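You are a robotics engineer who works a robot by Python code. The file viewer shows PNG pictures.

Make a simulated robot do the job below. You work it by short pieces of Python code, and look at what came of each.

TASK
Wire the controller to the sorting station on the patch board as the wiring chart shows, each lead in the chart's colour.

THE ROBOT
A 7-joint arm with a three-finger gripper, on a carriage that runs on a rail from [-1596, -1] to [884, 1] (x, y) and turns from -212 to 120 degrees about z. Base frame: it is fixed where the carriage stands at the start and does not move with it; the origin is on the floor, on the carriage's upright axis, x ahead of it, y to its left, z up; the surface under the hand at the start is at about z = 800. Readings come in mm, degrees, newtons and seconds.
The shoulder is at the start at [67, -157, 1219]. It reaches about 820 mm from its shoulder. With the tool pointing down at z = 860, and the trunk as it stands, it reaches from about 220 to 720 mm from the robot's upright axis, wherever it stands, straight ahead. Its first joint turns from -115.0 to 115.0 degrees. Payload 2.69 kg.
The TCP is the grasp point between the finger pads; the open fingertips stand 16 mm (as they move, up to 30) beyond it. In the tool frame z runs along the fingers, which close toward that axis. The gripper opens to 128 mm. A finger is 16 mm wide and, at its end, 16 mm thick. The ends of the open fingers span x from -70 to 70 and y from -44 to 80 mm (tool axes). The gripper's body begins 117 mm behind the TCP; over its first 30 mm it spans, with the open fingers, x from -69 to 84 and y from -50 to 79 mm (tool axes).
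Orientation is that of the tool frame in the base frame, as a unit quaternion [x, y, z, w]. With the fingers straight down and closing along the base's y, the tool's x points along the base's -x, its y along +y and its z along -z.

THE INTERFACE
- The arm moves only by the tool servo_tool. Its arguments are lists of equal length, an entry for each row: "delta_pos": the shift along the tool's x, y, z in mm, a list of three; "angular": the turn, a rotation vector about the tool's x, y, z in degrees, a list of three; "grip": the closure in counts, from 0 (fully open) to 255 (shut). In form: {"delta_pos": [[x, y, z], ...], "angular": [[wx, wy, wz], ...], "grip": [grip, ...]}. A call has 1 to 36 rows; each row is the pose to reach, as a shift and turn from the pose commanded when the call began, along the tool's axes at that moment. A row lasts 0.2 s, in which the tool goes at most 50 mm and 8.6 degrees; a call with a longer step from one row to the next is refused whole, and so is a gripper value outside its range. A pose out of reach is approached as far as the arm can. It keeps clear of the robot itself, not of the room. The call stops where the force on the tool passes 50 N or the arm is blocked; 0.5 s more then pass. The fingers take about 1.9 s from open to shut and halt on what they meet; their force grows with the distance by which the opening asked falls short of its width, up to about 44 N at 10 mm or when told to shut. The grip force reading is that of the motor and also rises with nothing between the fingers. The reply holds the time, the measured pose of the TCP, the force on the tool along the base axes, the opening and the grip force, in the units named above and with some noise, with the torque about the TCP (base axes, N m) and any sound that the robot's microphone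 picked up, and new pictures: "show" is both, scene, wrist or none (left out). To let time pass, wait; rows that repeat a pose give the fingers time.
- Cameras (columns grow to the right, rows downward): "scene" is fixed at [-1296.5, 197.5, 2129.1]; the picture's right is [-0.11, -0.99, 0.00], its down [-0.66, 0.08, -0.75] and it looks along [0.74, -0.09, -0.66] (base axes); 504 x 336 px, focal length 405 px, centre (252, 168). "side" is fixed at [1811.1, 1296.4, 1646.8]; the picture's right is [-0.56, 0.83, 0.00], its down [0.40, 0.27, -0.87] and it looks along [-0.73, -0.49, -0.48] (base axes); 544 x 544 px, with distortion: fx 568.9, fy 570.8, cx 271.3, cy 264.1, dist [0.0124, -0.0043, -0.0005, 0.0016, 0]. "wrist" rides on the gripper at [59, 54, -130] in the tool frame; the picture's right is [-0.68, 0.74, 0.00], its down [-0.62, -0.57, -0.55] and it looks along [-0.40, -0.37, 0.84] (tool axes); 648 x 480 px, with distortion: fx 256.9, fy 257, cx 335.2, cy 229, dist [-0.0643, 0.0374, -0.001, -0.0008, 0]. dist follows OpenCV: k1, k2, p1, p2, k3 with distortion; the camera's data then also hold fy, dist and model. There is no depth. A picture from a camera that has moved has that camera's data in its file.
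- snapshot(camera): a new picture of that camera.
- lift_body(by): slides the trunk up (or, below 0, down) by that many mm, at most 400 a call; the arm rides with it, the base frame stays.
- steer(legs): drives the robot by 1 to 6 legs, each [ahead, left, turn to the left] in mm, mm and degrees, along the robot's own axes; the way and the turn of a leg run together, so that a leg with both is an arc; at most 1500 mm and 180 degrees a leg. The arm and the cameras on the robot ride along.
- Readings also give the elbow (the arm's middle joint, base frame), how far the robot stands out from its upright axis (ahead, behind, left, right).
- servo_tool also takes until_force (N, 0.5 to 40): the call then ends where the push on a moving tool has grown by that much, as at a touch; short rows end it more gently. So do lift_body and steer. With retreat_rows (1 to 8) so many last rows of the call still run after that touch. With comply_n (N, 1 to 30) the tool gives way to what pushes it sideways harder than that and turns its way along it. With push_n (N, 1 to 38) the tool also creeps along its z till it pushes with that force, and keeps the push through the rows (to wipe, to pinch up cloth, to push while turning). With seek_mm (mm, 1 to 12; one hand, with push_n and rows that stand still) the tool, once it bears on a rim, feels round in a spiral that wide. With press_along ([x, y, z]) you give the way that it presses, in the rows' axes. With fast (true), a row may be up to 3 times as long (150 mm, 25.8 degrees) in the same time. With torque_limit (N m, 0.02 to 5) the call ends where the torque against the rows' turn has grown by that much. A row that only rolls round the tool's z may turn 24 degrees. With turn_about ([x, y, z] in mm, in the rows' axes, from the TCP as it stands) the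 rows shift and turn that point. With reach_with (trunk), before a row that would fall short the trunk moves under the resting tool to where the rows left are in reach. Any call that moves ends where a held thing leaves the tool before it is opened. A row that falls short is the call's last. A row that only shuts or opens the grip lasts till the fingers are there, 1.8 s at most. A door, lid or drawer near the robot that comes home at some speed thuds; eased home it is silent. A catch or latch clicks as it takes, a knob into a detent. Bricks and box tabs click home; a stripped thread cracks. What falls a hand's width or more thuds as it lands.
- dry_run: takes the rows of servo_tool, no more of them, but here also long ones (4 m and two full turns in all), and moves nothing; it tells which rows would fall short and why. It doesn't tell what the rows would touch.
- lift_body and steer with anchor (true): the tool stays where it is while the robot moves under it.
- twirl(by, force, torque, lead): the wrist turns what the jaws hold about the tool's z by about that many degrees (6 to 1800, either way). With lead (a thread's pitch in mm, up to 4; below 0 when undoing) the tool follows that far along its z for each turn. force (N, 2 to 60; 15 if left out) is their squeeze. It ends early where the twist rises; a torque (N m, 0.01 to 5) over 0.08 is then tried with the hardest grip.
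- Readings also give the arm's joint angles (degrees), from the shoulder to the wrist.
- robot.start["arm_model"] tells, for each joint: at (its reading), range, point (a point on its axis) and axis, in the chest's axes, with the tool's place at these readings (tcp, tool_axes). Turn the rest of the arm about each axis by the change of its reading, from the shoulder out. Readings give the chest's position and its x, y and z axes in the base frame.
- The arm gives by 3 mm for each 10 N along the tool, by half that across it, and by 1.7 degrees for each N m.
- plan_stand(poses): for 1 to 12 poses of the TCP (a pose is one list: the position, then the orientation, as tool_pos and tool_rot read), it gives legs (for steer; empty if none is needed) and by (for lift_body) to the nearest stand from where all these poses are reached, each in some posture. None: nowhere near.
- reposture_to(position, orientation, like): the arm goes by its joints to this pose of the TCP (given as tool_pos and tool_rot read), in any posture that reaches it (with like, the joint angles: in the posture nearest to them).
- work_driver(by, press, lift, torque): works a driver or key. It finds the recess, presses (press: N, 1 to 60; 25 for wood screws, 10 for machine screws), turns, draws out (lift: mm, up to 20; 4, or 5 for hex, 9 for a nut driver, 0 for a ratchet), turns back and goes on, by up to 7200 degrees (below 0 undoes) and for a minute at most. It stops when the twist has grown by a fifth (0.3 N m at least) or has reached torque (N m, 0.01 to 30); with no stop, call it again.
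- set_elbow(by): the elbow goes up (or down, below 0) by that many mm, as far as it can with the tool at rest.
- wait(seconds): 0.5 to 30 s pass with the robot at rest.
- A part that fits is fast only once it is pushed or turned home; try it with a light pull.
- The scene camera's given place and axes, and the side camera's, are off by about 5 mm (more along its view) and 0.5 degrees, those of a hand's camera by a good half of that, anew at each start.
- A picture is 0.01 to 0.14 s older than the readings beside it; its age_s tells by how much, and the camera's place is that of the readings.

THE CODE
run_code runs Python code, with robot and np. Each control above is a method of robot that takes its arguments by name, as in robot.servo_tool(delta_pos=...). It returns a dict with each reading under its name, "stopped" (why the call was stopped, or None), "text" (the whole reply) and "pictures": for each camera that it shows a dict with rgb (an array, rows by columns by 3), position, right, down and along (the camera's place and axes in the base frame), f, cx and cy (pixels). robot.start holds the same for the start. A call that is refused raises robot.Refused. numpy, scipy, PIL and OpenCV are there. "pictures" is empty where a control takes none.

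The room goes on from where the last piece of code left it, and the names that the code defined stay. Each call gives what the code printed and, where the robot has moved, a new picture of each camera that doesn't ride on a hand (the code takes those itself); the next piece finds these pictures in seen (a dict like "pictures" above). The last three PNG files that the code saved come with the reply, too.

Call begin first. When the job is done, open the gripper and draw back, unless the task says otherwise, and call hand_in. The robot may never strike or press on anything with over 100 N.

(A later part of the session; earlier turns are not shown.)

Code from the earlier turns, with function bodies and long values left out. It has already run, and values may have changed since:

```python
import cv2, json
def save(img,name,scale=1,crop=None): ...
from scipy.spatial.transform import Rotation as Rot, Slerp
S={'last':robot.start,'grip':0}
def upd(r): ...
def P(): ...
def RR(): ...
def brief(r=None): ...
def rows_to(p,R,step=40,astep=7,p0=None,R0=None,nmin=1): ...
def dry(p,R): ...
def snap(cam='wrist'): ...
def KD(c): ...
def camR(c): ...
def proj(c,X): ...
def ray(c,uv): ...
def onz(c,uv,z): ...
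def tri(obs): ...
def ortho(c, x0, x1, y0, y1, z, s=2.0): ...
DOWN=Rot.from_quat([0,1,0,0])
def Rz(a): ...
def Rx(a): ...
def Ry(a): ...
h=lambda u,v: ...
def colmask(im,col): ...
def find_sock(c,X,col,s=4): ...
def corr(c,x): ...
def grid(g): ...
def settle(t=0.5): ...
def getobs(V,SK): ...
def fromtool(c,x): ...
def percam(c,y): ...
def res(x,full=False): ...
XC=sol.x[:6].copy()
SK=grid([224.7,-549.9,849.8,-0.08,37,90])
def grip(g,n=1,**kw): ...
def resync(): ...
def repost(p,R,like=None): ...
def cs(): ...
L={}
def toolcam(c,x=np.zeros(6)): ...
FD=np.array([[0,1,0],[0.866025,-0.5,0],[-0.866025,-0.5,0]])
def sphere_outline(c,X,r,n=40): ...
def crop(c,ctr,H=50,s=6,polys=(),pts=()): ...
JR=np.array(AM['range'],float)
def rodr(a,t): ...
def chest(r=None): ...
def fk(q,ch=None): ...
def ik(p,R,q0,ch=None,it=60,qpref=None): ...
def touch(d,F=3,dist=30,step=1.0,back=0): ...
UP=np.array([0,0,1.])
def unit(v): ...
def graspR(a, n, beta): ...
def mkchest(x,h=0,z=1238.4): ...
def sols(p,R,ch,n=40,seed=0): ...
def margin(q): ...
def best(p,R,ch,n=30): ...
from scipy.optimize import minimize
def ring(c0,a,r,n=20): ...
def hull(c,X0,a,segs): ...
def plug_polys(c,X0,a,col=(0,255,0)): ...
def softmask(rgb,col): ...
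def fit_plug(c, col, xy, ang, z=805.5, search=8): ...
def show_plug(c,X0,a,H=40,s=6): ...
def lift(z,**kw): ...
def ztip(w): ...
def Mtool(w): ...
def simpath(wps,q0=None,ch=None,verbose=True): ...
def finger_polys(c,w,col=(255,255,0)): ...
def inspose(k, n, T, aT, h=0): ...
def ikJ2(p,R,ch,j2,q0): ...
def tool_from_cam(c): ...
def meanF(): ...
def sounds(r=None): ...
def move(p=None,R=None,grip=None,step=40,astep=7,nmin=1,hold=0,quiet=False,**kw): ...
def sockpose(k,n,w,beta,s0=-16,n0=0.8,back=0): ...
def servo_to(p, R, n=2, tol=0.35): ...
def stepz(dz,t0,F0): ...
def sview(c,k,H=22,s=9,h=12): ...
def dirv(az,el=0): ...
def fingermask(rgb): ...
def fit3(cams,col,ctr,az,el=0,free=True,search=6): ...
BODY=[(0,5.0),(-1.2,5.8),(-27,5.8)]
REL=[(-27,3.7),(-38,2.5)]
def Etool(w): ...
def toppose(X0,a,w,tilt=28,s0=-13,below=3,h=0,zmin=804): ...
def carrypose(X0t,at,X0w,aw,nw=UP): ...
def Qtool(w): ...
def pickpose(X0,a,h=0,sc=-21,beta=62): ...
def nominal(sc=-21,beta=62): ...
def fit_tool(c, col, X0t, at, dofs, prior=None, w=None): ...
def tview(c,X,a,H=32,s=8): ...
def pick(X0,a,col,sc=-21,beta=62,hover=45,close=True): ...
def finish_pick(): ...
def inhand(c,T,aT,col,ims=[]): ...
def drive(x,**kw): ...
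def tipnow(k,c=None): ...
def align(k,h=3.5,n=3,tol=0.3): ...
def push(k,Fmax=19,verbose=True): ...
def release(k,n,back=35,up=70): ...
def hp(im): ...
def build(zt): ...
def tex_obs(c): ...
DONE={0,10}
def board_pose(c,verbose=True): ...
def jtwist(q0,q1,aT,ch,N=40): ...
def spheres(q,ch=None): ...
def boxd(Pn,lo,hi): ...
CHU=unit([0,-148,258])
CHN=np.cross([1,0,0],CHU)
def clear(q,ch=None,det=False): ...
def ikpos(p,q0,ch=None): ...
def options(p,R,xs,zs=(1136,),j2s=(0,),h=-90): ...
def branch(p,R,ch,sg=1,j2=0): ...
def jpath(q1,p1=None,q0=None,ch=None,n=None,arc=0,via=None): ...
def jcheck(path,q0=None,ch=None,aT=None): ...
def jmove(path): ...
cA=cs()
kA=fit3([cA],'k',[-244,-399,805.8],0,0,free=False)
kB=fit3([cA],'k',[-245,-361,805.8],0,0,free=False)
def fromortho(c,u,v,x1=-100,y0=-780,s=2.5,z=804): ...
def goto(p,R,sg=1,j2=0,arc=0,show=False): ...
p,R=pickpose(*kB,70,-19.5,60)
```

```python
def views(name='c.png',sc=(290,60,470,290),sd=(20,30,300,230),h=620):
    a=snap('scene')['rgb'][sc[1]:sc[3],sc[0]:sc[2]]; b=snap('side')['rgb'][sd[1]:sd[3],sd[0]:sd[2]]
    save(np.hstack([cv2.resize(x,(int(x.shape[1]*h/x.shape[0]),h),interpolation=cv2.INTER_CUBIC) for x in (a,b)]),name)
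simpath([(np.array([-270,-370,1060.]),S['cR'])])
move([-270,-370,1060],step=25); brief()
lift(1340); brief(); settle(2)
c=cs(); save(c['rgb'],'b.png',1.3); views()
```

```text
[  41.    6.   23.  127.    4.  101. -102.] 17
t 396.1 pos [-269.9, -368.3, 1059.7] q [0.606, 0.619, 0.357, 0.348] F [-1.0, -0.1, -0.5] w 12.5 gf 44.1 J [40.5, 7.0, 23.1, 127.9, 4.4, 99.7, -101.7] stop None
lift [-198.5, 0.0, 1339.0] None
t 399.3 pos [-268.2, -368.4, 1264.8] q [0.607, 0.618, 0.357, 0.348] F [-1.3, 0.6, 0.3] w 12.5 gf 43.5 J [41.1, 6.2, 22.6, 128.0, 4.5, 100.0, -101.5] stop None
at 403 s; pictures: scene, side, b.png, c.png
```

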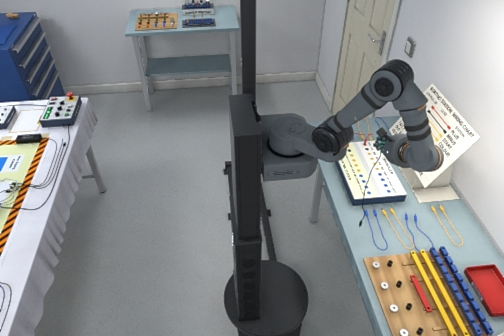

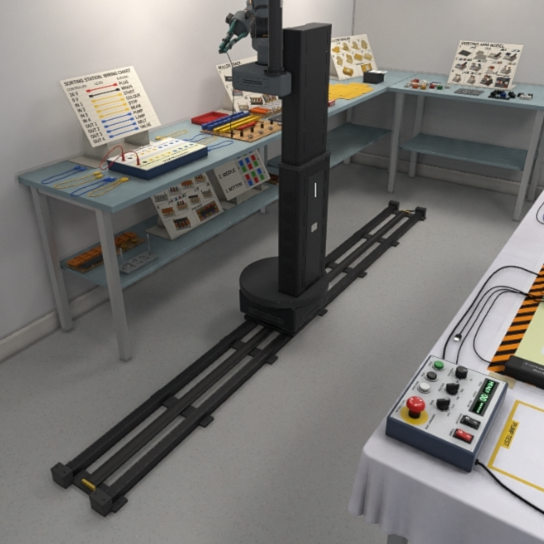

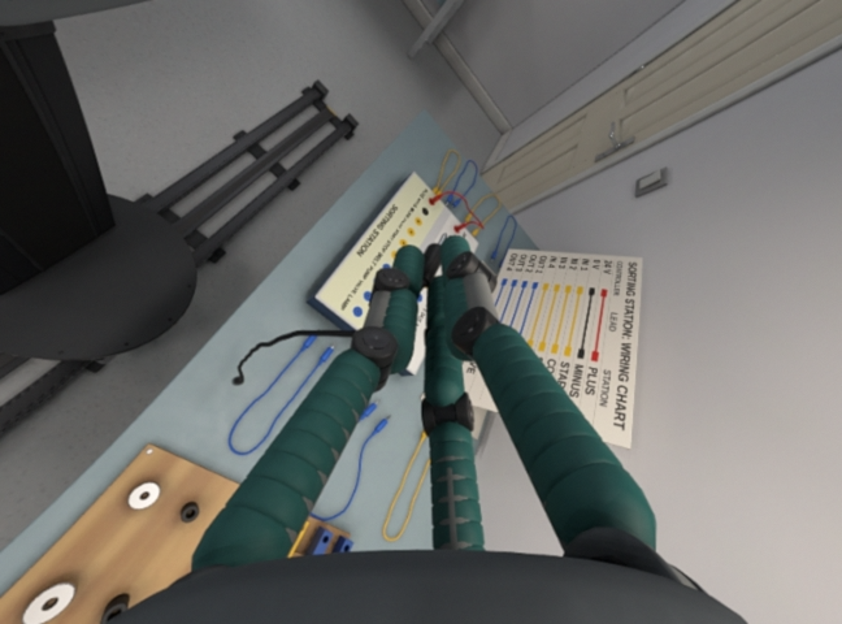

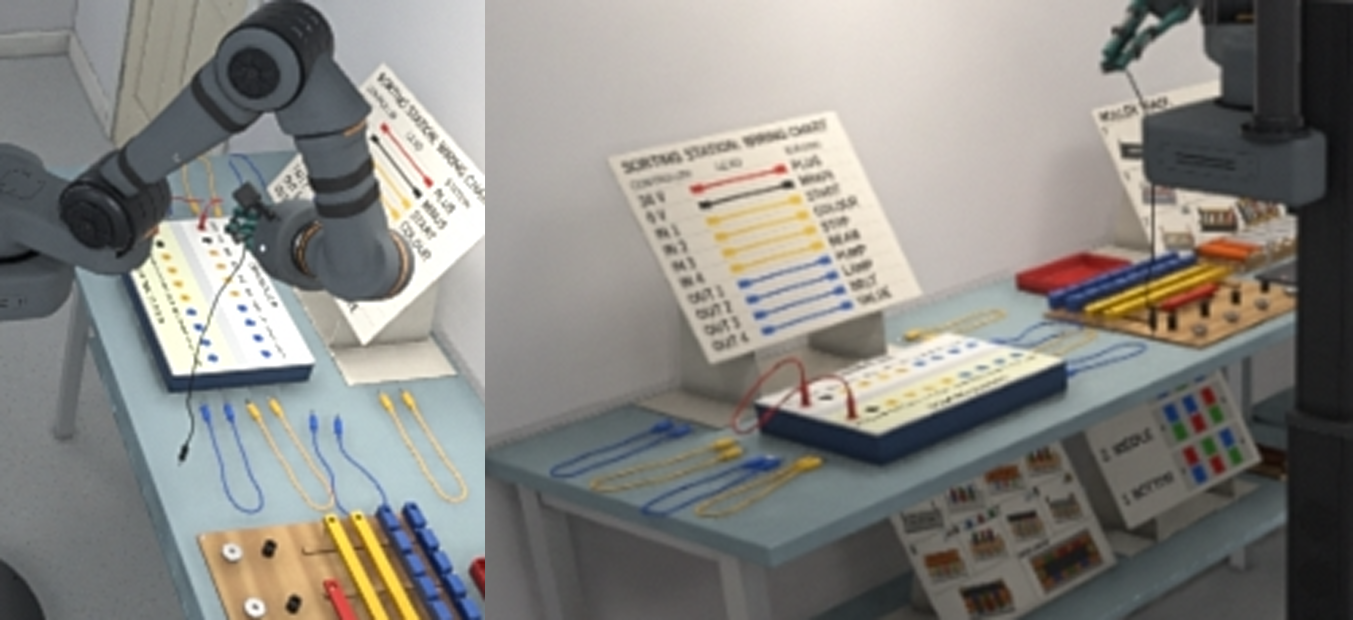

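```python
q=tri([(c,(238/1.3,380/1.3)),(snap('scene'),(290+183/2.696,60+455/2.696)),(snap('side'),(20+668/3.1,30+320/3.1))]); print(q,q-P())
y=-350-(q[1]-P()[1])
move([S['cp'][0],y,S['cp'][2]],step=8)
drive(-100); settle(1)
move(S['cp']+[40,0,-90],step=10); 
lift(1290); move(S['cp']+[50,0,0],step=12); lift(1240); drive(-20); lift(1190); drive(50); lift(1136); brief()
c=cs(); save(c['rgb'],'b.png',1.3); views()
```

```text
[-307.1  -349.6   878.38] [ -38.6    19.   -386.62]
drive [-95.3, 0.9, -90.0] None [41.0, 6.2, 22.7, 127.7, 4.5, 100.1, -101.4]
lift [-99.5, 1.1, 1289.8] None
lift [-100.2, 0.9, 1241.7] None
drive [-17.2, -0.1, -89.9] None [26.0, 15.9, 37.1, 143.8, 28.1, 69.7, -109.8]
lift [-19.7, -0.2, 1191.7] None
drive [49.6, -0.6, -90.1] None [26.3, 15.4, 37.3, 143.8, 28.5, 69.4, -110.0]
lift [49.9, 0.8, 1137.9] None
t 422.2 pos [67.9, -367.9, 969.0] q [0.607, 0.619, 0.357, 0.349] F [0.9, 0.5, -0.1] w 12.5 gf 43.9 J [24.4, 18.5, 37.7, 143.5, 27.2, 69.4, -109.9] stop None
at 424 s; pictures: scene, side, b.png, c.png
```

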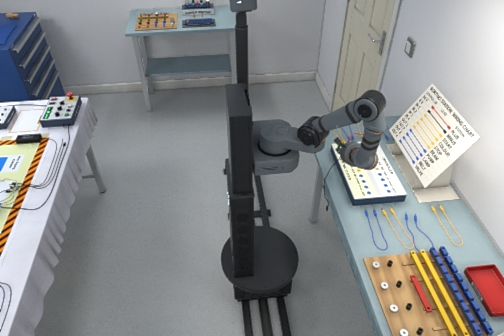

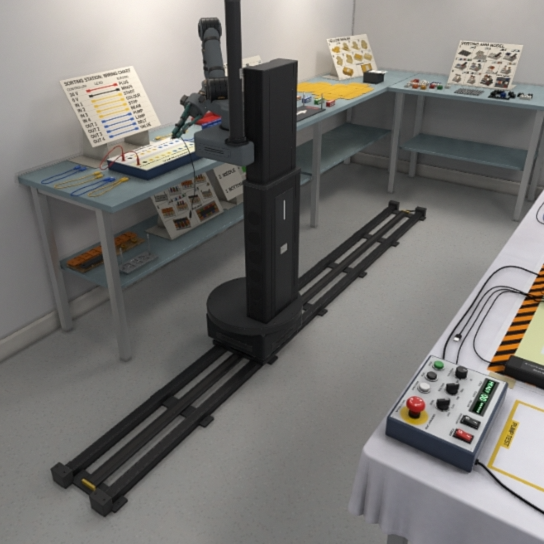

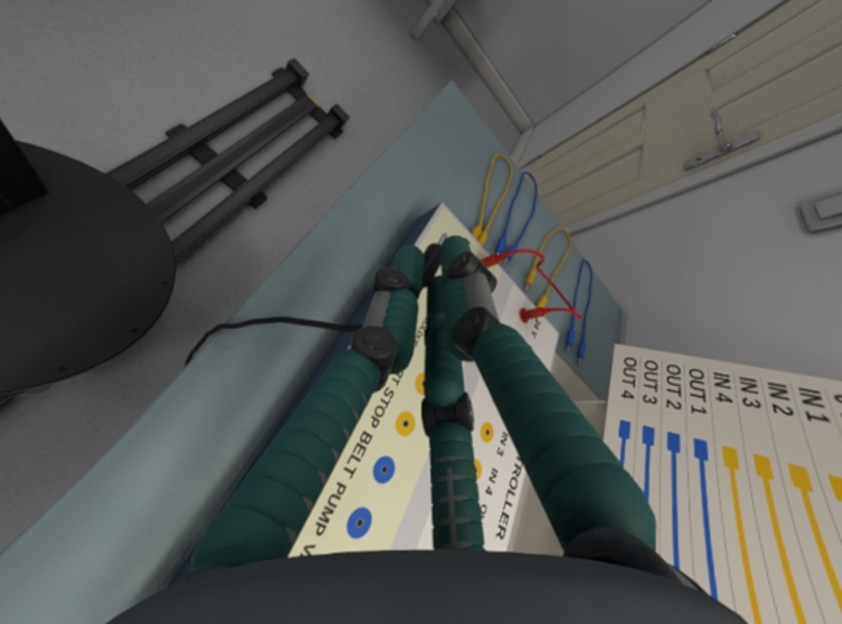

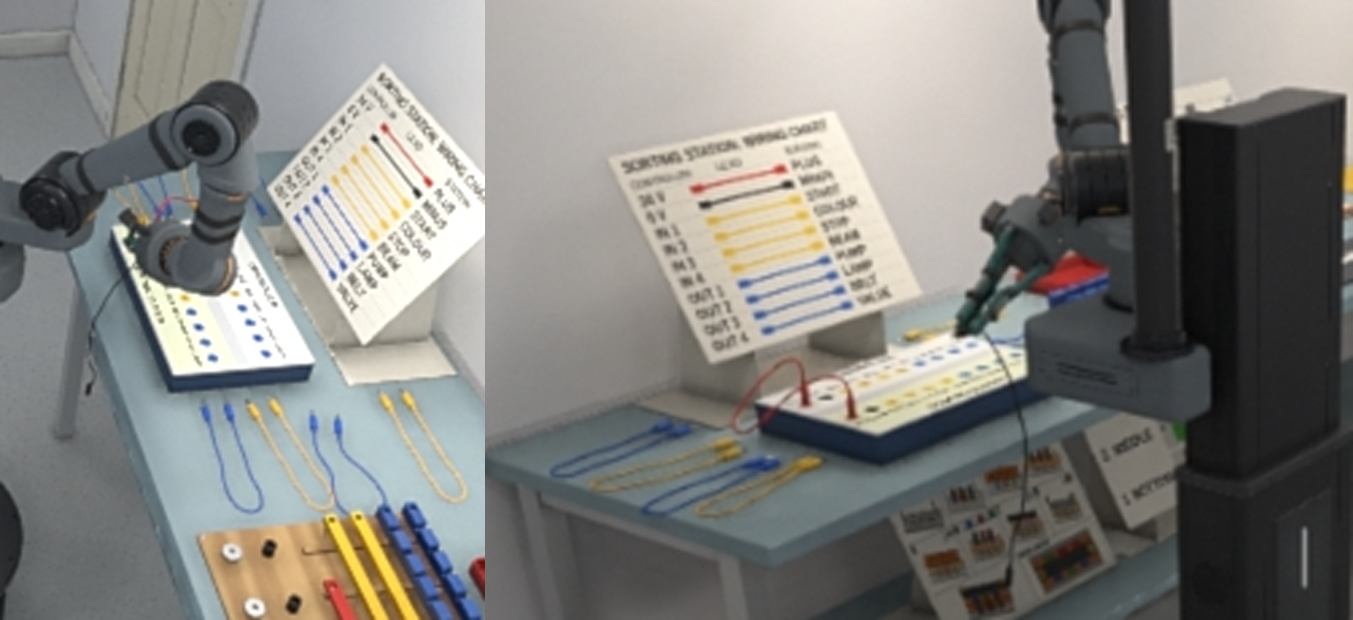

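```python
q0=np.array(S['last']['joint angles'])
for az in (90,75):
  p1,R1=inspose(11,dirv(az),S['T'],S['aT'],30)
  for x in (-330,-230,600,700):
    for z in (1000,1070,1136):
      ch=mkchest(x,-90,z)
      for sg in (1,-1):
        q=branch(p1,R1,ch,sg,0)
        if q and margin(np.array(q))>5:
            qc=branch(*inspose(1,dirv(az),S['T'],S['aT'],0),ch,sg,0); qh=branch(p1+[0,170,-220],R1,mkchest(x,-90,z-100),sg,0)
            print(az,x,z,q,jtwist(q0,q,S['aT'],ch),'C',qc,'hang',qh)
```

```text
90 -330 1000 [-65, 0, 32, 79, -52, 70, -29] (-29, 143) C [-58, 0, 43, 65, -49, 68, -38] hang [-83, 0, 35, 107, -60, 51, 15]
90 -330 1070 [-65, 0, 37, 88, -53, 56, -15] (-29, 146) C [-58, 0, 48, 73, -50, 55, -25] hang [-83, 0, 46, 108, -68, 43, 31]
90 -330 1070 [-65, 0, 37, 88, 157, -56, -165] (-84, 127) C [-58, 0, 48, 73, 159, -55, -175] hang [-83, 0, 45, 108, 134, -43, -127]
90 -330 1136 [-65, 0, 44, 92, -58, 46, -1] (-28, 151) C [-58, 0, 55, 76, -54, 46, -13] hang [-83, 0, 57, 105, -78, 38, 46]
90 -330 1136 [-65, 0, 44, 92, 146, -46, -157] (-79, 123) C [-58, 0, 55, 76, 150, -46, -169] hang [-83, 0, 57, 105, 122, -38, -115]
90 -230 1000 [-60, 0, 15, 108, -51, 56, -22] (-31, 143) C [-52, 0, 26, 97, -49, 50, -27] hang [-81, 0, 22, 134, -72, 40, 36]
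90 -230 1070 [-60, 0, 22, 116, -59, 42, -2] (-29, 149) C [-52, 0, 34, 103, -58, 38, -9] hang [-81, 0, 37, 136, -95, 35, 66]
90 -230 1070 [-60, 0, 22, 116, 143, -42, -160] (-78, 122) C [-52, 0, 34, 103, 142, -38, -169] hang [-81, 0, 37, 136, 103, -35, -97]
90 -230 1136 [-60, 0, 32, 120, -75, 33, 22] (-25, 159) C [-52, 0, 43, 106, -73, 30, 12] hang [-81, 0, 51, 132, -114, 36, 88]
90 -230 1136 [-60, 0, 32, 120, 122, -33, -141] (-71, 120) C [-52, 0, 43, 106, 123, -30, -152] hang [-81, 0, 51, 132, 84, -36, -74]
90 600 1000 [60, 0, 14, 109, -129, -55, 21] (-64, 163) C [52, 0, 26, 98, -131, -49, 27] hang [81, 0, 21, 136, -107, -40, -37]
90 600 1070 [60, 0, 21, 117, 38, 41, 160] (214, 261) C [52, 0, 33, 105, 39, 37, 169] hang [81, 0, 36, 137, 79, 35, 94]
90 600 1070 [60, 0, 21, 117, -120, -41, 1] (-59, 149) C [52, 0, 33, 105, -122, -37, 8] hang [81, 0, 36, 137, -83, -35, -68]
90 600 1136 [60, 0, 31, 121, 60, 33, 140] (211, 260) C [52, 0, 42, 107, 59, 30, 151] hang [81, 0, 51, 134, 98, 37, 71]
90 600 1136 [60, 0, 31, 121, -104, -33, -23] (-56, 140) C [52, 0, 42, 107, -106, -30, -14] hang [81, 0, 51, 134, -63, -37, -90]
90 700 1000 [65, 0, 31, 81, -128, -69, 29] (-67, 176) C [57, 0, 42, 67, -131, -67, 37] hang [83, 0, 34, 109, -120, -51, -16]
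90 700 1070 [65, 0, 36, 90, 24, 55, 165] (214, 261) C [57, 0, 47, 75, 22, 54, 175] hang [83, 0, 45, 110, 47, 42, 125]
90 700 1070 [65, 0, 36, 90, -127, -55, 14] (-64, 161) C [57, 0, 47, 75, -129, -54, 24] hang [83, 0, 45, 110, -111, -42, -33]
90 700 1136 [65, 0, 43, 94, 35, 45, 157] (214, 261) C [57, 0, 55, 78, 32, 45, 169] hang [83, 0, 56, 107, 60, 38, 113]
90 700 1136 [65, 0, 43, 94, -121, -45, 0] (-60, 151) C [57, 0, 55, 78, -125, -45, 12] hang [83, 0, 56, 107, -101, -38, -48]
75 -330 1000 [-67, 0, 42, 61, -58, 89, -27] (-13, 142) C [-59, 0, 56, 39, -58, 93, -39] hang [-83, 0, 42, 93, -55, 66, 14]
75 -330 1070 [-67, 0, 45, 71, -55, 74, -13] (-15, 142) C [-59, 0, 58, 52, -54, 77, -24] hang [-83, 0, 51, 94, -57, 56, 25]
75 -330 1136 [-67, 0, 52, 76, -55, 64, -2] (-13, 144) C [-59, 0, 64, 55, -54, 67, -15] hang [-83, 0, 61, 91, -61, 50, 34]
75 -230 1000 [-62, 0, 22, 96, -54, 70, -14] (-16, 140) C [-54, 0, 33, 84, -53, 66, -20] hang [-81, 0, 27, 123, -60, 51, 31]
75 -230 1070 [-62, 0, 28, 104, -57, 56, 1] (-16, 145) C [-54, 0, 40, 91, -56, 53, -6] hang [-81, 0, 40, 124, -71, 41, 51]
75 -230 1070 [-62, 0, 28, 104, 153, -56, -149] (-70, 117) C [-54, 0, 40, 91, 153, -53, -158] hang [-81, 0, 40, 124, 130, -41, -107]
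75 -230 1136 [-62, 0, 37, 108, -63, 46, 17] (-13, 150) C [-54, 0, 48, 93, -61, 45, 7] hang [-81, 0, 53, 121, -84, 37, 69]
75 -230 1136 [-62, 0, 37, 108, 141, -46, -139] (-64, 113) C [-54, 0, 48, 93, 142, -45, -149] hang [-81, 0, 53, 121, 115, -37, -92]
75 600 1000 [57, 0, 8, 117, -134, -42, 34] (-48, 150) C [48, 0, 20, 107, -138, -36, 41] hang [79, 0, 17, 146, -88, -32, -46]
75 600 1070 [57, 0, 16, 126, -117, -28, 6] (-44, 136) C [48, 0, 29, 113, -120, -23, 14] hang None
75 600 1136 [57, 0, 27, 130, 87, 23, 134] (219, 273) C [48, 0, 39, 115, 87, 19, 144] hang [79, 0, 51, 144, 122, 46, 56]
75 600 1136 [57, 0, 27, 130, -81, -23, -35] (-43, 124) C [48, 0, 39, 115, -84, -19, -26] hang [79, 0, 51, 144, -34, -46, -100]
75 700 1000 [63, 0, 24, 93, -134, -53, 37] (-51, 158) C [55, 0, 35, 81, -138, -50, 46] hang [81, 0, 29, 120, -110, -38, -19]
75 700 1070 [63, 0, 30, 102, -128, -40, 20] (-48, 145) C [55, 0, 41, 88, -133, -37, 31] hang [81, 0, 41, 122, -90, -32, -45]
75 700 1136 [63, 0, 38, 105, 50, 31, 164] (226, 276) C [55, 0, 49, 90, 43, 29, 179] hang [81, 0, 53, 119, 92, 33, 97]
75 700 1136 [63, 0, 38, 105, -114, -31, -1] (-45, 135) C [55, 0, 49, 90, -122, -29, 14] hang [81, 0, 53, 119, -72, -33, -66]
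at 424 s; pictures: none, as the robot has not moved
```

```python
def ikpos(p,q0,ch=None):
    for idx in ([0,2,3],[0,1,2,3]):
        for dj in ((0,) if len(idx)==3 else (25,-25,60,-60)):
            q=np.array(q0,float); q[1]+=dj; q[0]-=0.6*dj
            for _ in range(40):
                t,M,pts,ax=fk(q,ch); e=p-t
                if np.linalg.norm(e)<0.2: return q
                Jm=np.cross(ax,t-pts).T[:,idx]; dq=np.linalg.solve(Jm.T@Jm+100*np.eye(len(idx)),Jm.T@e); dq*=min(1,0.4/np.abs(dq).max())
                q[idx]=np.clip(q[idx]+np.degrees(dq),JR[idx,0]+2,JR[idx,1]-2)
    return None
def plan_transit(p,R,xc,zc,sg=1,j2=0,arc=0,via=(0,0,0),dxmax=110,show=True,n=None):
    q0=np.array(S['last']['joint angles']); c0=np.array(S['last']['chest position']); p0=P()
    q1=branch(p,R,mkchest(xc,-90,zc),sg,j2); assert q1 is not None,'no goal'
    q1=ikJ2(p,R,mkchest(xc,-90,zc),j2,q1)
    n=n or int(max(np.abs(q1-q0).max()/40,np.linalg.norm(p-p0)/150,abs(xc-c0[0])/dxmax))+1
    out=[]; qp=q0; tw=0; worst=999; lo=9999
    for t in np.linspace(0,1,n+1)[1:]:
        x=c0[0]+(xc-c0[0])*t; z=c0[2]+(zc-c0[2])*t; ch=mkchest(x,-90,z)
        pt=p0+(p-p0)*t+(UP*arc+np.array(via))*4*t*(1-t)
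        q=ikpos(pt,q0+(q1-q0)*t,ch); assert q is not None,('no ik',t)
        cl=min(clear(qp+(q-qp)*s,ch) for s in (0,0.33,0.66,1)); tw+=jtwist(qp,q,S['aT'],ch,8)[0]; worst=min(worst,cl)
        zl=min((lambda f:(f[0]+f[1]@S['T'])[2])(fk(qp+(q-qp)*s,ch)) for s in (0,0.25,0.5,0.75,1)); lo=min(lo,zl)
        M=fk(q,ch)[1]
        if show: print(round(x),round(z),np.round(q),np.round(pt),'a',M@S['aT'],'z',M[:,2],'clear',round(cl),'tipz',round(zl),'tw',tw)
        out.append((x,z,q,pt)); qp=q
    return dict(steps=out,p=p,R=R,worst=worst,lo=lo,tw=tw)
def qdrive(x,**kw):
    th=np.radians(S['last']['robot x, y, heading'][2]); dx=x-S['last']['chest position'][0]
    if abs(dx)<8: return
    r=upd(robot.steer(legs=[[dx*np.cos(th),-dx*np.sin(th),0]],**kw)); resync(); assert not r['stopped'],r['stopped']
def qlift(z,**kw):
    if abs(z-S['last']['chest position'][2])<6: return
    r=upd(robot.lift_body(by=z-S['last']['chest position'][2],**kw)); resync(); assert not r['stopped'],r['stopped']
def run_transit(pl,minclear=8):
    assert pl['worst']>minclear,pl['worst']
    for x,z,q,pt in pl['steps']:
        qlift(z); qdrive(x); r=jmove([q]); assert not r['stopped'],r['stopped']
    return move(pl['p'],pl['R'])
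move(S['cp']+[0,-30,50],step=20)
p1,R1=inspose(11,dirv(90),S['T'],S['aT'],45); p1=p1+[-30,20,0]
pl=plan_transit(p1,R1,SK[11][0]-480,1070,arc=30)
```

```text
-36 1121 [-11.  11.   2. 129.   2.  74. -78.] [  91. -405. 1023.] a [ 0.63  0.5  -0.6 ] z [ 0.35  0.2  -0.92] clear 163 tipz 966 tw -17
-121 1104 [-38.   7.   2. 121. -17.  66. -54.] [ 113. -409. 1013.] a [ 0.22  0.46 -0.86] z [ 0.02 -0.01 -1.  ] clear 202 tipz 950 tw -31
-207 1087 [-55.   4.  11. 115. -37.  57. -31.] [ 136. -414.  987.] a [ 0.01  0.23 -0.97] z [-0.08 -0.29 -0.95] clear 187 tipz 932 tw -42
-292 1070 [-64.   0.  23. 109. -56.  49.  -7.] [ 158. -419.  947.] a [ 0. -0. -1.] z [ 0.   -0.51 -0.86] clear 139 tipz 895 tw -52
at 428 s; pictures: scene, side
```

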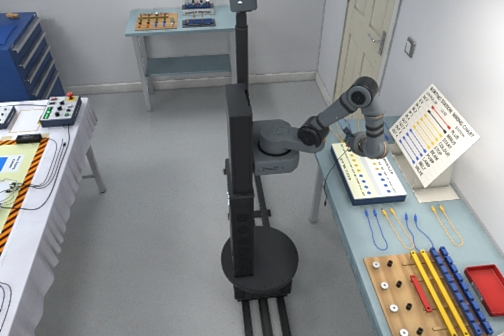

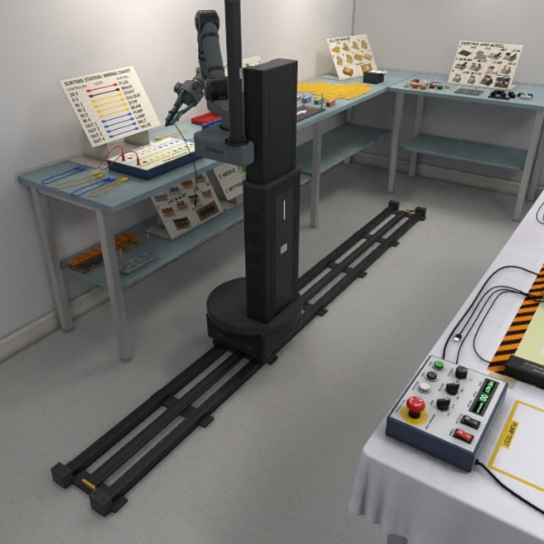

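```python
run_transit(pl); brief(); c=board_pose(cs())
save(np.hstack([tview(c,S['T']-13*S['aT'],S['aT']),crop(c,(330,195),32,8)]),'a.png'); save(c['rgb'],'b.png',1.3); views(sd=(20,60,300,260))
```

```text
t 452.3 pos [157.4, -419.0, 945.5] q [-0.001, 0.965, -0.263, 0.001] F [0.1, 0.1, -0.4] w 12.5 gf 44.1 J [-64.9, 1.2, 23.3, 109.7, -56.3, 47.9, -6.6] stop None
board 10 47 corr [-0.65  0.51  0.42  0.09  0.   -0.14] rms 0.06
at 455 s; pictures: scene, side, a.png, b.png, c.png
```

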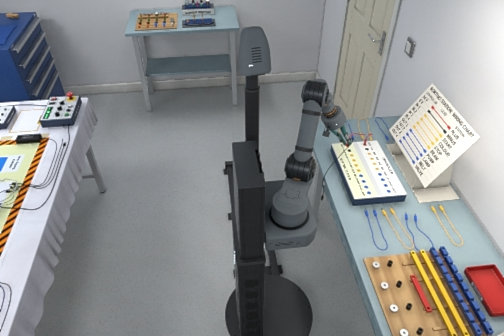

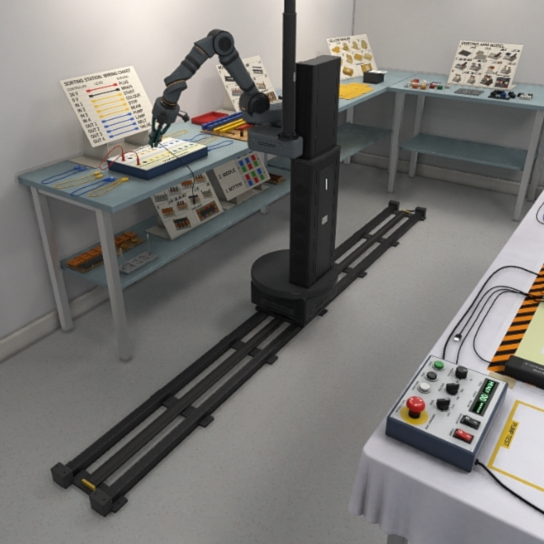

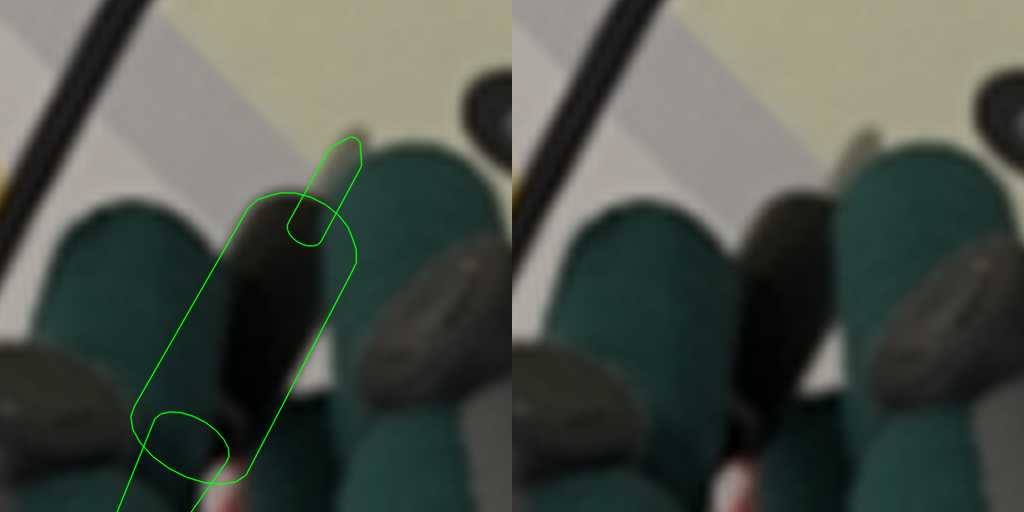

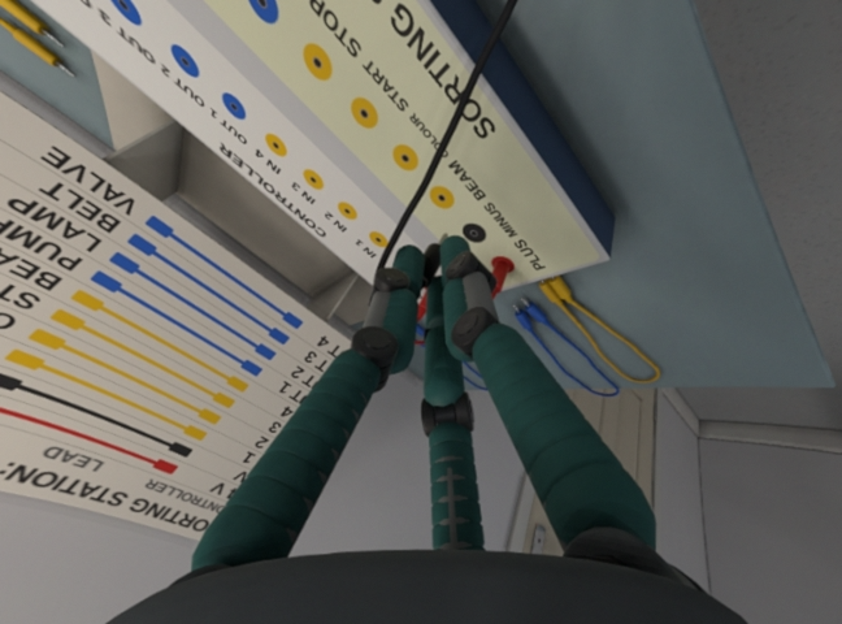

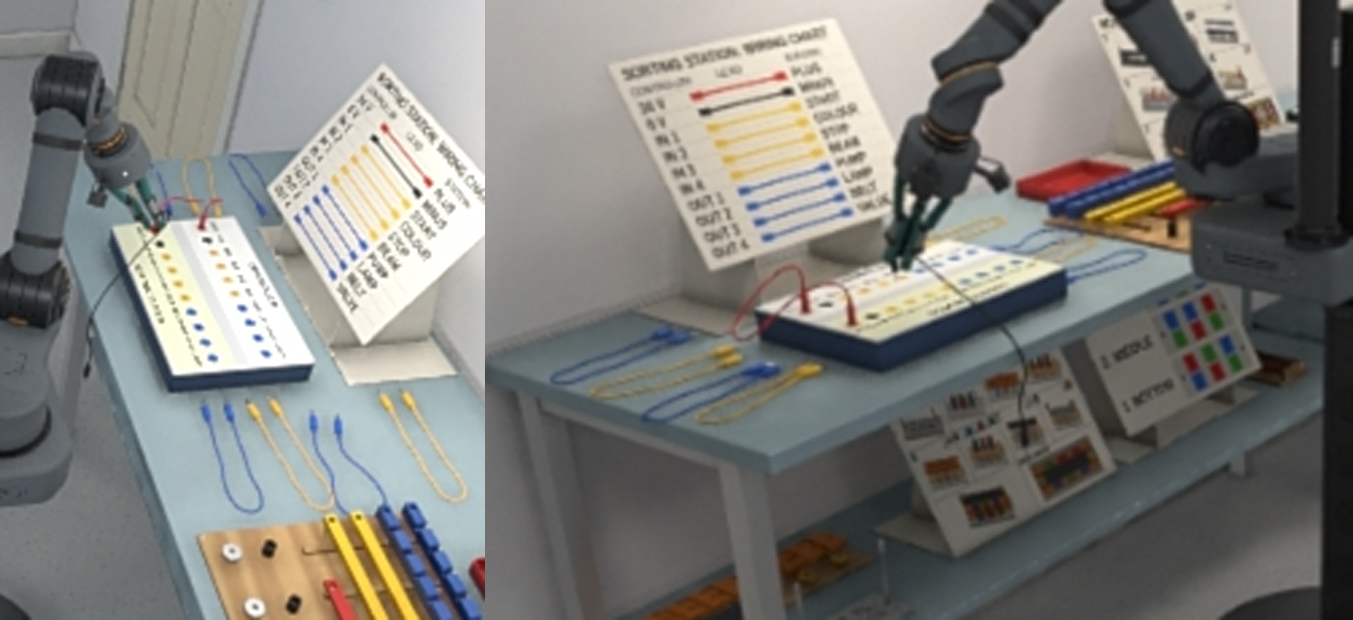

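```python
def nudgeT(du,dv):
    ct=toolcam(c); uv=proj(ct,S['T'])[0]+[du,dv]; d=ray(ct,uv)[0]; o=ct['position']; S['T']=o+d*((S['T'][0]-o[0])/d[0]); print('T',S['T'])
nudgeT(0.6,-0.6)
def push(k,Fmax=17,verbose=False):
    F0=(meanF()+meanF())/2; t,c=tipnow(k); snapd=False; log=[]; lat=np.zeros(3); F=np.zeros(3); ims=[c]; res='limit'
    for i in range(24):
        dz=2.0 if (t[2]>1.5 or t[2]<-4) else 1.4
        r=move(S['cp']+lat-UP*dz); sd=sounds(r); F=meanF()-F0; sd+=sounds(); tprev=t; t,c=tipnow(k)
        if any('snap' in s for s in sd): snapd=True
        log.append('%s F%s %s'%(np.round(t,1),np.round(F,1),sd or ''))
        lat=np.r_[np.clip(F[:2]*0.3,-0.8,0.8),0] if np.linalg.norm(F[:2])>1.2 else np.zeros(3)
        if r.get('bad'): res='stopped'; break
        if t[2]>-5 and F[2]>7: res='rim'; break
        if F[2]>Fmax and tprev[2]-t[2]<0.3 and snapd: res='stop'; break
        if F[2]>Fmax+6 or t[2]<-18: res='high'; break
    print('\n'.join(log if (verbose or res!='stop') else log[-5:]))
    ims.append(c); print('result',res,'snap',snapd,'w',S['last']['grip_width'])
    move(S['cp']+UP*min(10,max(F[2],0)*0.42)); print('rest',meanF()-F0)
    S['pushims']=ims; return res,snapd
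def insert(k,n=(0,1,0),verbose=False):
    p,R=inspose(k,n,S['T'],S['aT'],16); r=move(p,R,step=12,until_force=4)
    if r.get('bad'): return
    c=align(k); a1=crop(c,(335,190),25,8,plug_polys(toolcam(c),S['T']-13*S['aT'],S['aT']),[(proj(c,SK[k])[0],(255,255,0))])
    res=push(k,verbose=verbose); S['insims']=[a1,crop(S['pushims'][-1],(335,190),25,8)]
    if res==('stop',True):
        DONE.add(k); c=release(k,n); S['insims'].append(sview(c,k,25,8))
    save(np.hstack(S['insims']),'a.png'); return res
insert(11,verbose=True); brief(); views(sd=(20,60,300,260))
```

```text
T [ 0.    8.81 56.12]
aligned [-0.36 -0.7   3.29] nb 37
[-0.3 -0.6  1.7] F[ 0.2  0.5 -0.4] 
[-0.3 -0.4 -0.1] F[0.6 0.6 0.6] 
[-0.1  0.  -1.3] F[0.5 0.6 0.2] 
[-0.1  0.1 -1.8] F[0.5 0.1 1.5] 
[-0.1 -0.  -2.8] F[0.6 0.9 2.9] 
[-0.1 -0.  -3.2] F[ 0.3 -0.4  3.4] 
[-0.1  0.  -5.1] F[0.4 0.1 2.6] 
[-0.1  0.  -6.6] F[ 0.1 -0.3  4.6] 
[-0.1  0.  -7.4] F[0.  0.9 7.6] 
[-0.1 -0.1 -8.2] F[-0.6  1.5  9.5] 
[-0.  -0.1 -8.7] F[-0.9  0.2 11.6] 
[  0.   -0.  -12.5] F[-0.4  1.2  8.3] ['heard: snap']
[  0.   -0.  -12.7] F[ 0.7 -0.4 12. ] 
[  0.1   0.  -12.8] F[-0.5  0.  14.5] 
[  0.1   0.1 -12.8] F[-1.4  1.  18.3] 
result stop snap True w 12.5
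rest [-0.36 -0.3   4.28]
t 514.3 pos [186.3, -404.2, 959.2] q [0.001, 0.965, -0.263, 0.001] F [0.3, -0.9, 0.3] w 23.2 gf 0.1 J [-66.0, -1.3, 25.8, 102.0, -54.5, 54.8, -10.3] stop None
at 515 s; pictures: scene, side, a.png, c.png
```

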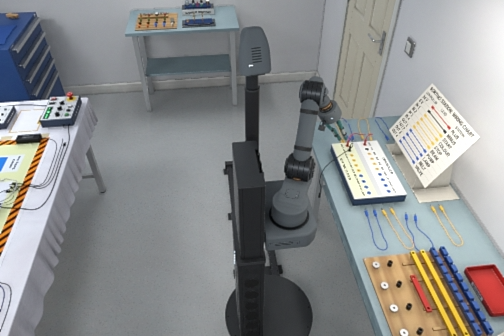

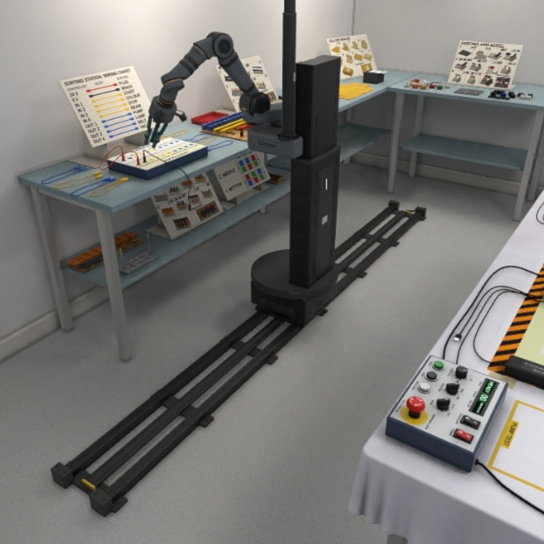

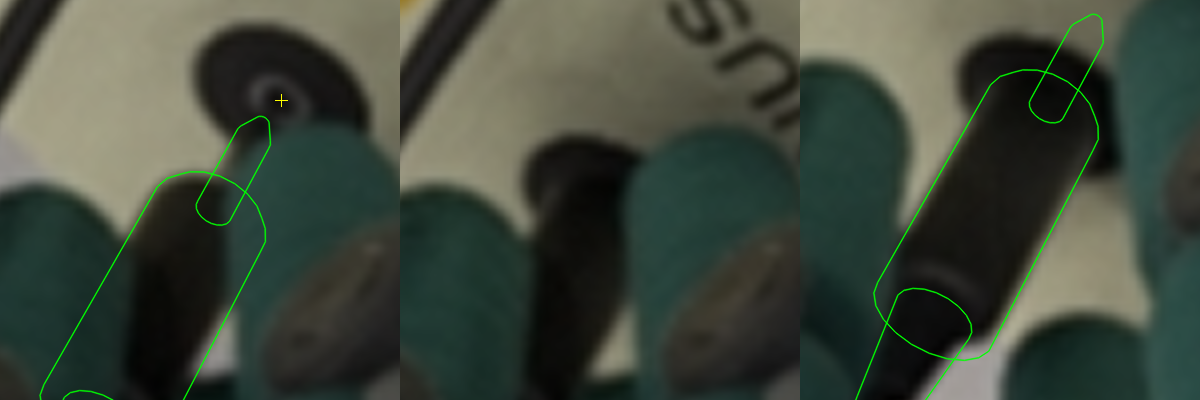

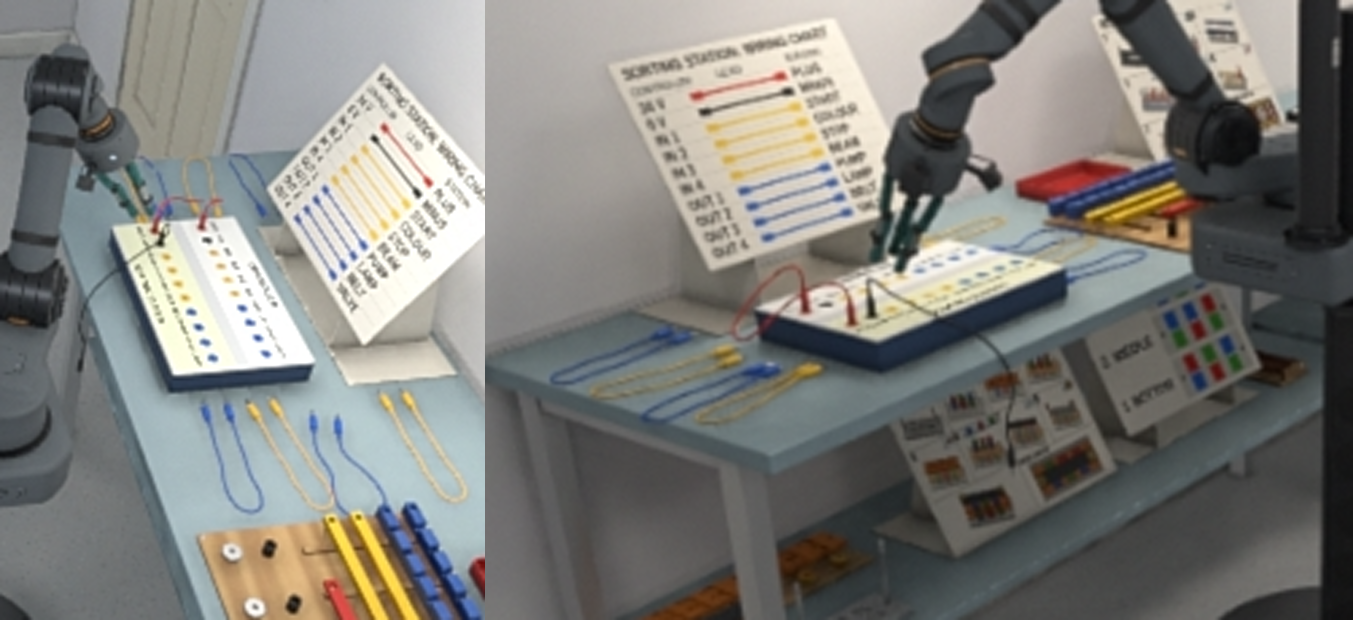

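```python
def ony(c,uv,y):
    d=ray(c,uv)[0]; o=np.array(c['position'],float); return o+d*((y-o[1])/d[1])
g=ony(snap('side'),(190,206.8),-300); print(g)
RY=graspR(-UP,[0,1,0],62)
move([g[0]+60,-260,960],RY,grip=120); qdrive(g[0]-480); move([g[0],-215,940]); qlift(960); brief()
move([g[0],-215,800],step=20); brief(); H1=cs()
save(H1['rgb'],'b.png',1.5); views(sd=(60,100,300,300))
```

```text
[  80.77 -300.    646.64]
t 524.8 pos [80.2, -216.0, 827.9] q [-0.001, 0.97, -0.242, 0.0] F [0.1, -0.2, -0.7] w 67.4 gf 0.0 J [-83.1, -5.9, 20.8, 115.0, -53.5, 58.8, 9.5] stop None
t 525.6 pos [79.1, -215.6, 798.2] q [0.0, 0.97, -0.243, 0.0] F [0.3, 0.0, 0.3] w 67.4 gf 0.1 J [-83.0, -6.4, 24.8, 117.2, -55.3, 53.5, 16.6] stop None
at 527 s; pictures: scene, side, b.png, c.png
```

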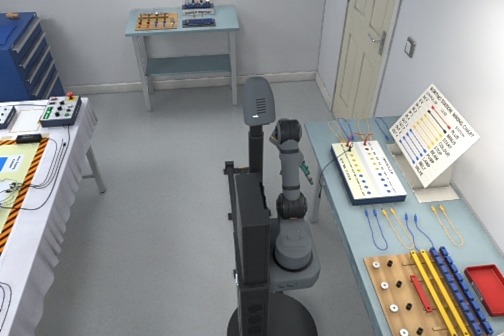

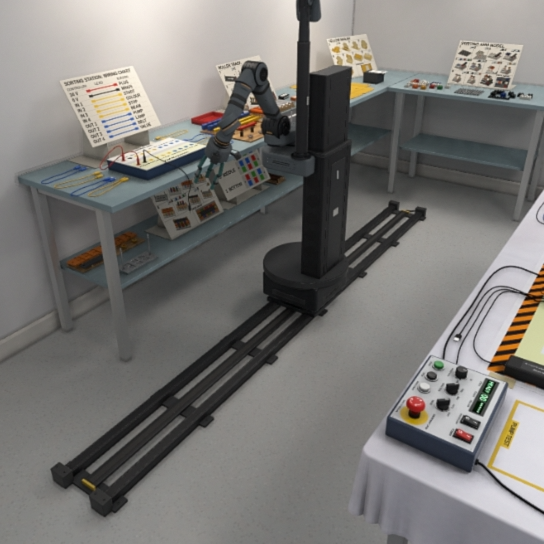

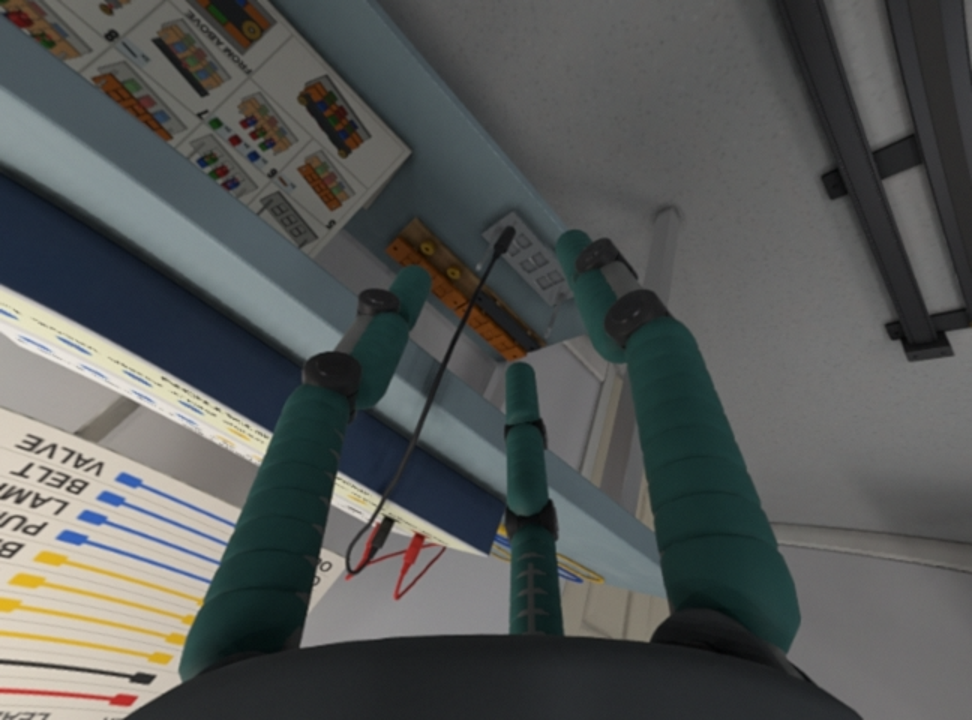

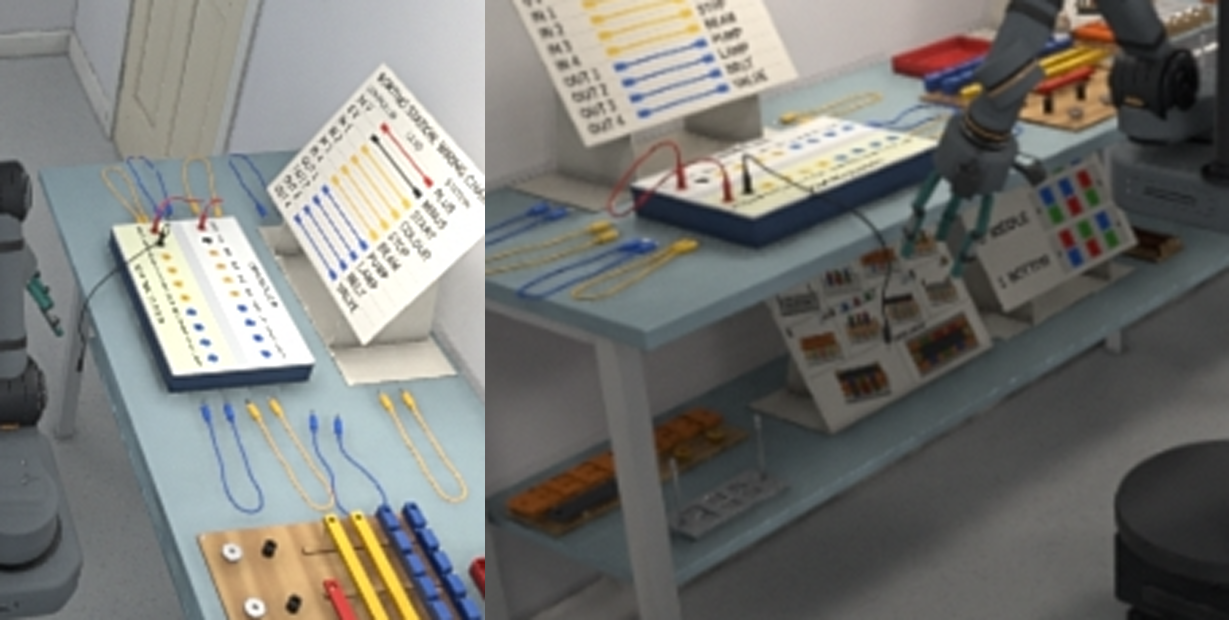

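```python
g=tri([(H1,(505/1.5,241/1.5)),(snap('side'),(190,206.8))]); print(g)
def chroma(im,col):
    f=im.astype(float)
    return {'r':(f[...,0]-f[...,1])/(f[...,0]+f[...,1]+15),'b':(f[...,2]-f[...,1])/(f[...,2]+f[...,1]+15),'y':(f[...,0]-f[...,2])/(f[...,0]+f[...,2]+15),'k':-np.log(f.mean(2)+10)}[col]
def finger_occ(c,w,x0,y0,s,shape,fingers=(0,1,2)):
    ct=toolcam(c); occ=np.zeros(shape,np.uint8)
    for i in fingers:
        cc=FD[i]*(w/2+8)
        for sg in ([(ztip(w)+0.8,6.5),(ztip(w)-2,8.8),(-45,8.8)],[(ztip(w)-28,13),(ztip(w)-42,13)],[(ztip(w)-62,14),(ztip(w)-80,14)]):
            cv2.fillConvexPoly(occ,np.round((hull(ct,cc,UP,sg)-[x0,y0])*s).astype(np.int32),1)
    return occ>0
def cs():
    settle(); c=corr(snap(),XC); c['w']=S['last']['grip_width']; return c
BODYK=[(0,4.7),(-1.2,5.5),(-26,5.5)]; RELK=[(-26,3.5),(-37,2.3)]
def fit5(cams,col,ctr,a,search=0,pa=0.002):
    s=3; H=36; a=unit(a); e1=unit(np.cross(a,[1,0.1,0.05] if abs(a[0])<0.7 else [0,0,1])); e2=np.cross(a,e1); ctr=np.array(ctr,float); data=[]
    segs=(BODYK,RELK) if col=='k' else (BODY,REL); CAB=[(-37,1.8),(-47,1.8)]
    for c in cams:
        uv=proj(c,ctr)[0]; x0,y0=int(uv[0]-H),int(uv[1]-H)
        im=cv2.warpAffine(np.ascontiguousarray(c['rgb']),np.array([[s,0,-x0*s],[0,s,-y0*s]],float),(2*H*s,2*H*s),flags=cv2.INTER_CUBIC,borderMode=cv2.BORDER_REPLICATE)
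        data.append([c,x0,y0,chroma(im,col),~finger_occ(c,c.get('w',128),x0,y0,s,im.shape[:2])])
    def pose(x): aa=unit(a+e1*np.tan(np.radians(3*x[3]))+e2*np.tan(np.radians(3*x[4]))); return ctr+x[:3]+13*aa,aa
    def rend(x,d):
        X,aa=pose(x); M=np.zeros(d[3].shape,np.uint8)
        for sg in segs+(CAB,): cv2.fillConvexPoly(M,np.round((hull(d[0],X,aa,sg)-[d[1],d[2]])*s*16).astype(np.int32),255,cv2.LINE_AA,4)
        return cv2.GaussianBlur(M.astype(np.float32)/255,(0,0),2.2)
    x=np.zeros(5)
    for it in range(4):
        mm=[]
        for d in data:
            M=rend(x,d); k=25 if it else 45; near=(cv2.dilate((M>0.5).astype(np.uint8),np.ones((k,k)))>0)&d[4]
            ins=(M>0.9)&d[4]
            if ins.sum()<30: mm.append((M*0,near&False)); continue
            hi=np.percentile(d[3][ins],50 if it else 85); lo=np.median(d[3][(M<0.05)&near]); mm.append((np.clip((d[3]-lo)/(hi-lo+1e-6),0,1),near))
        cost=lambda x: sum(np.sum(((rend(x,d)-m)**2)[n]) for d,(m,n) in zip(data,mm))/s**2+0.05*np.sum(x*x)
        o=minimize(cost,x,method='Nelder-Mead',options=dict(initial_simplex=x+np.vstack([np.zeros(5),np.eye(5)*(2.5 if it==0 else 1)]),xatol=0.05,fatol=0.05,maxfev=260)); x=o.x
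    X,aa=pose(x); print('fit5 ctr',X-13*aa,'a',aa,'cost',round(o.fun,1)); return X,aa
def hang_views(g,offs=((-35,70,35),(45,65,20),(125,55,15))):
    out=[]
    for d in offs:
        move(g+np.array(d)+[0,10,25],RY,step=25); out.append(cs())
    return out
HV=hang_views(g); brief()
save(np.hstack([crop(k,proj(k,g)[0],40,5) for k in HV]),'a.png')
```

```text
[  90.36 -295.76  654.8 ]
t 536.4 pos [214.3, -231.4, 694.0] q [-0.001, 0.97, -0.243, 0.0] F [1.0, -0.6, -0.2] w 67.4 gf 0.1 J [-82.7, -4.8, 59.5, 74.0, -53.2, 60.3, 6.1] stop None
at 537 s; pictures: scene, side, a.png
```

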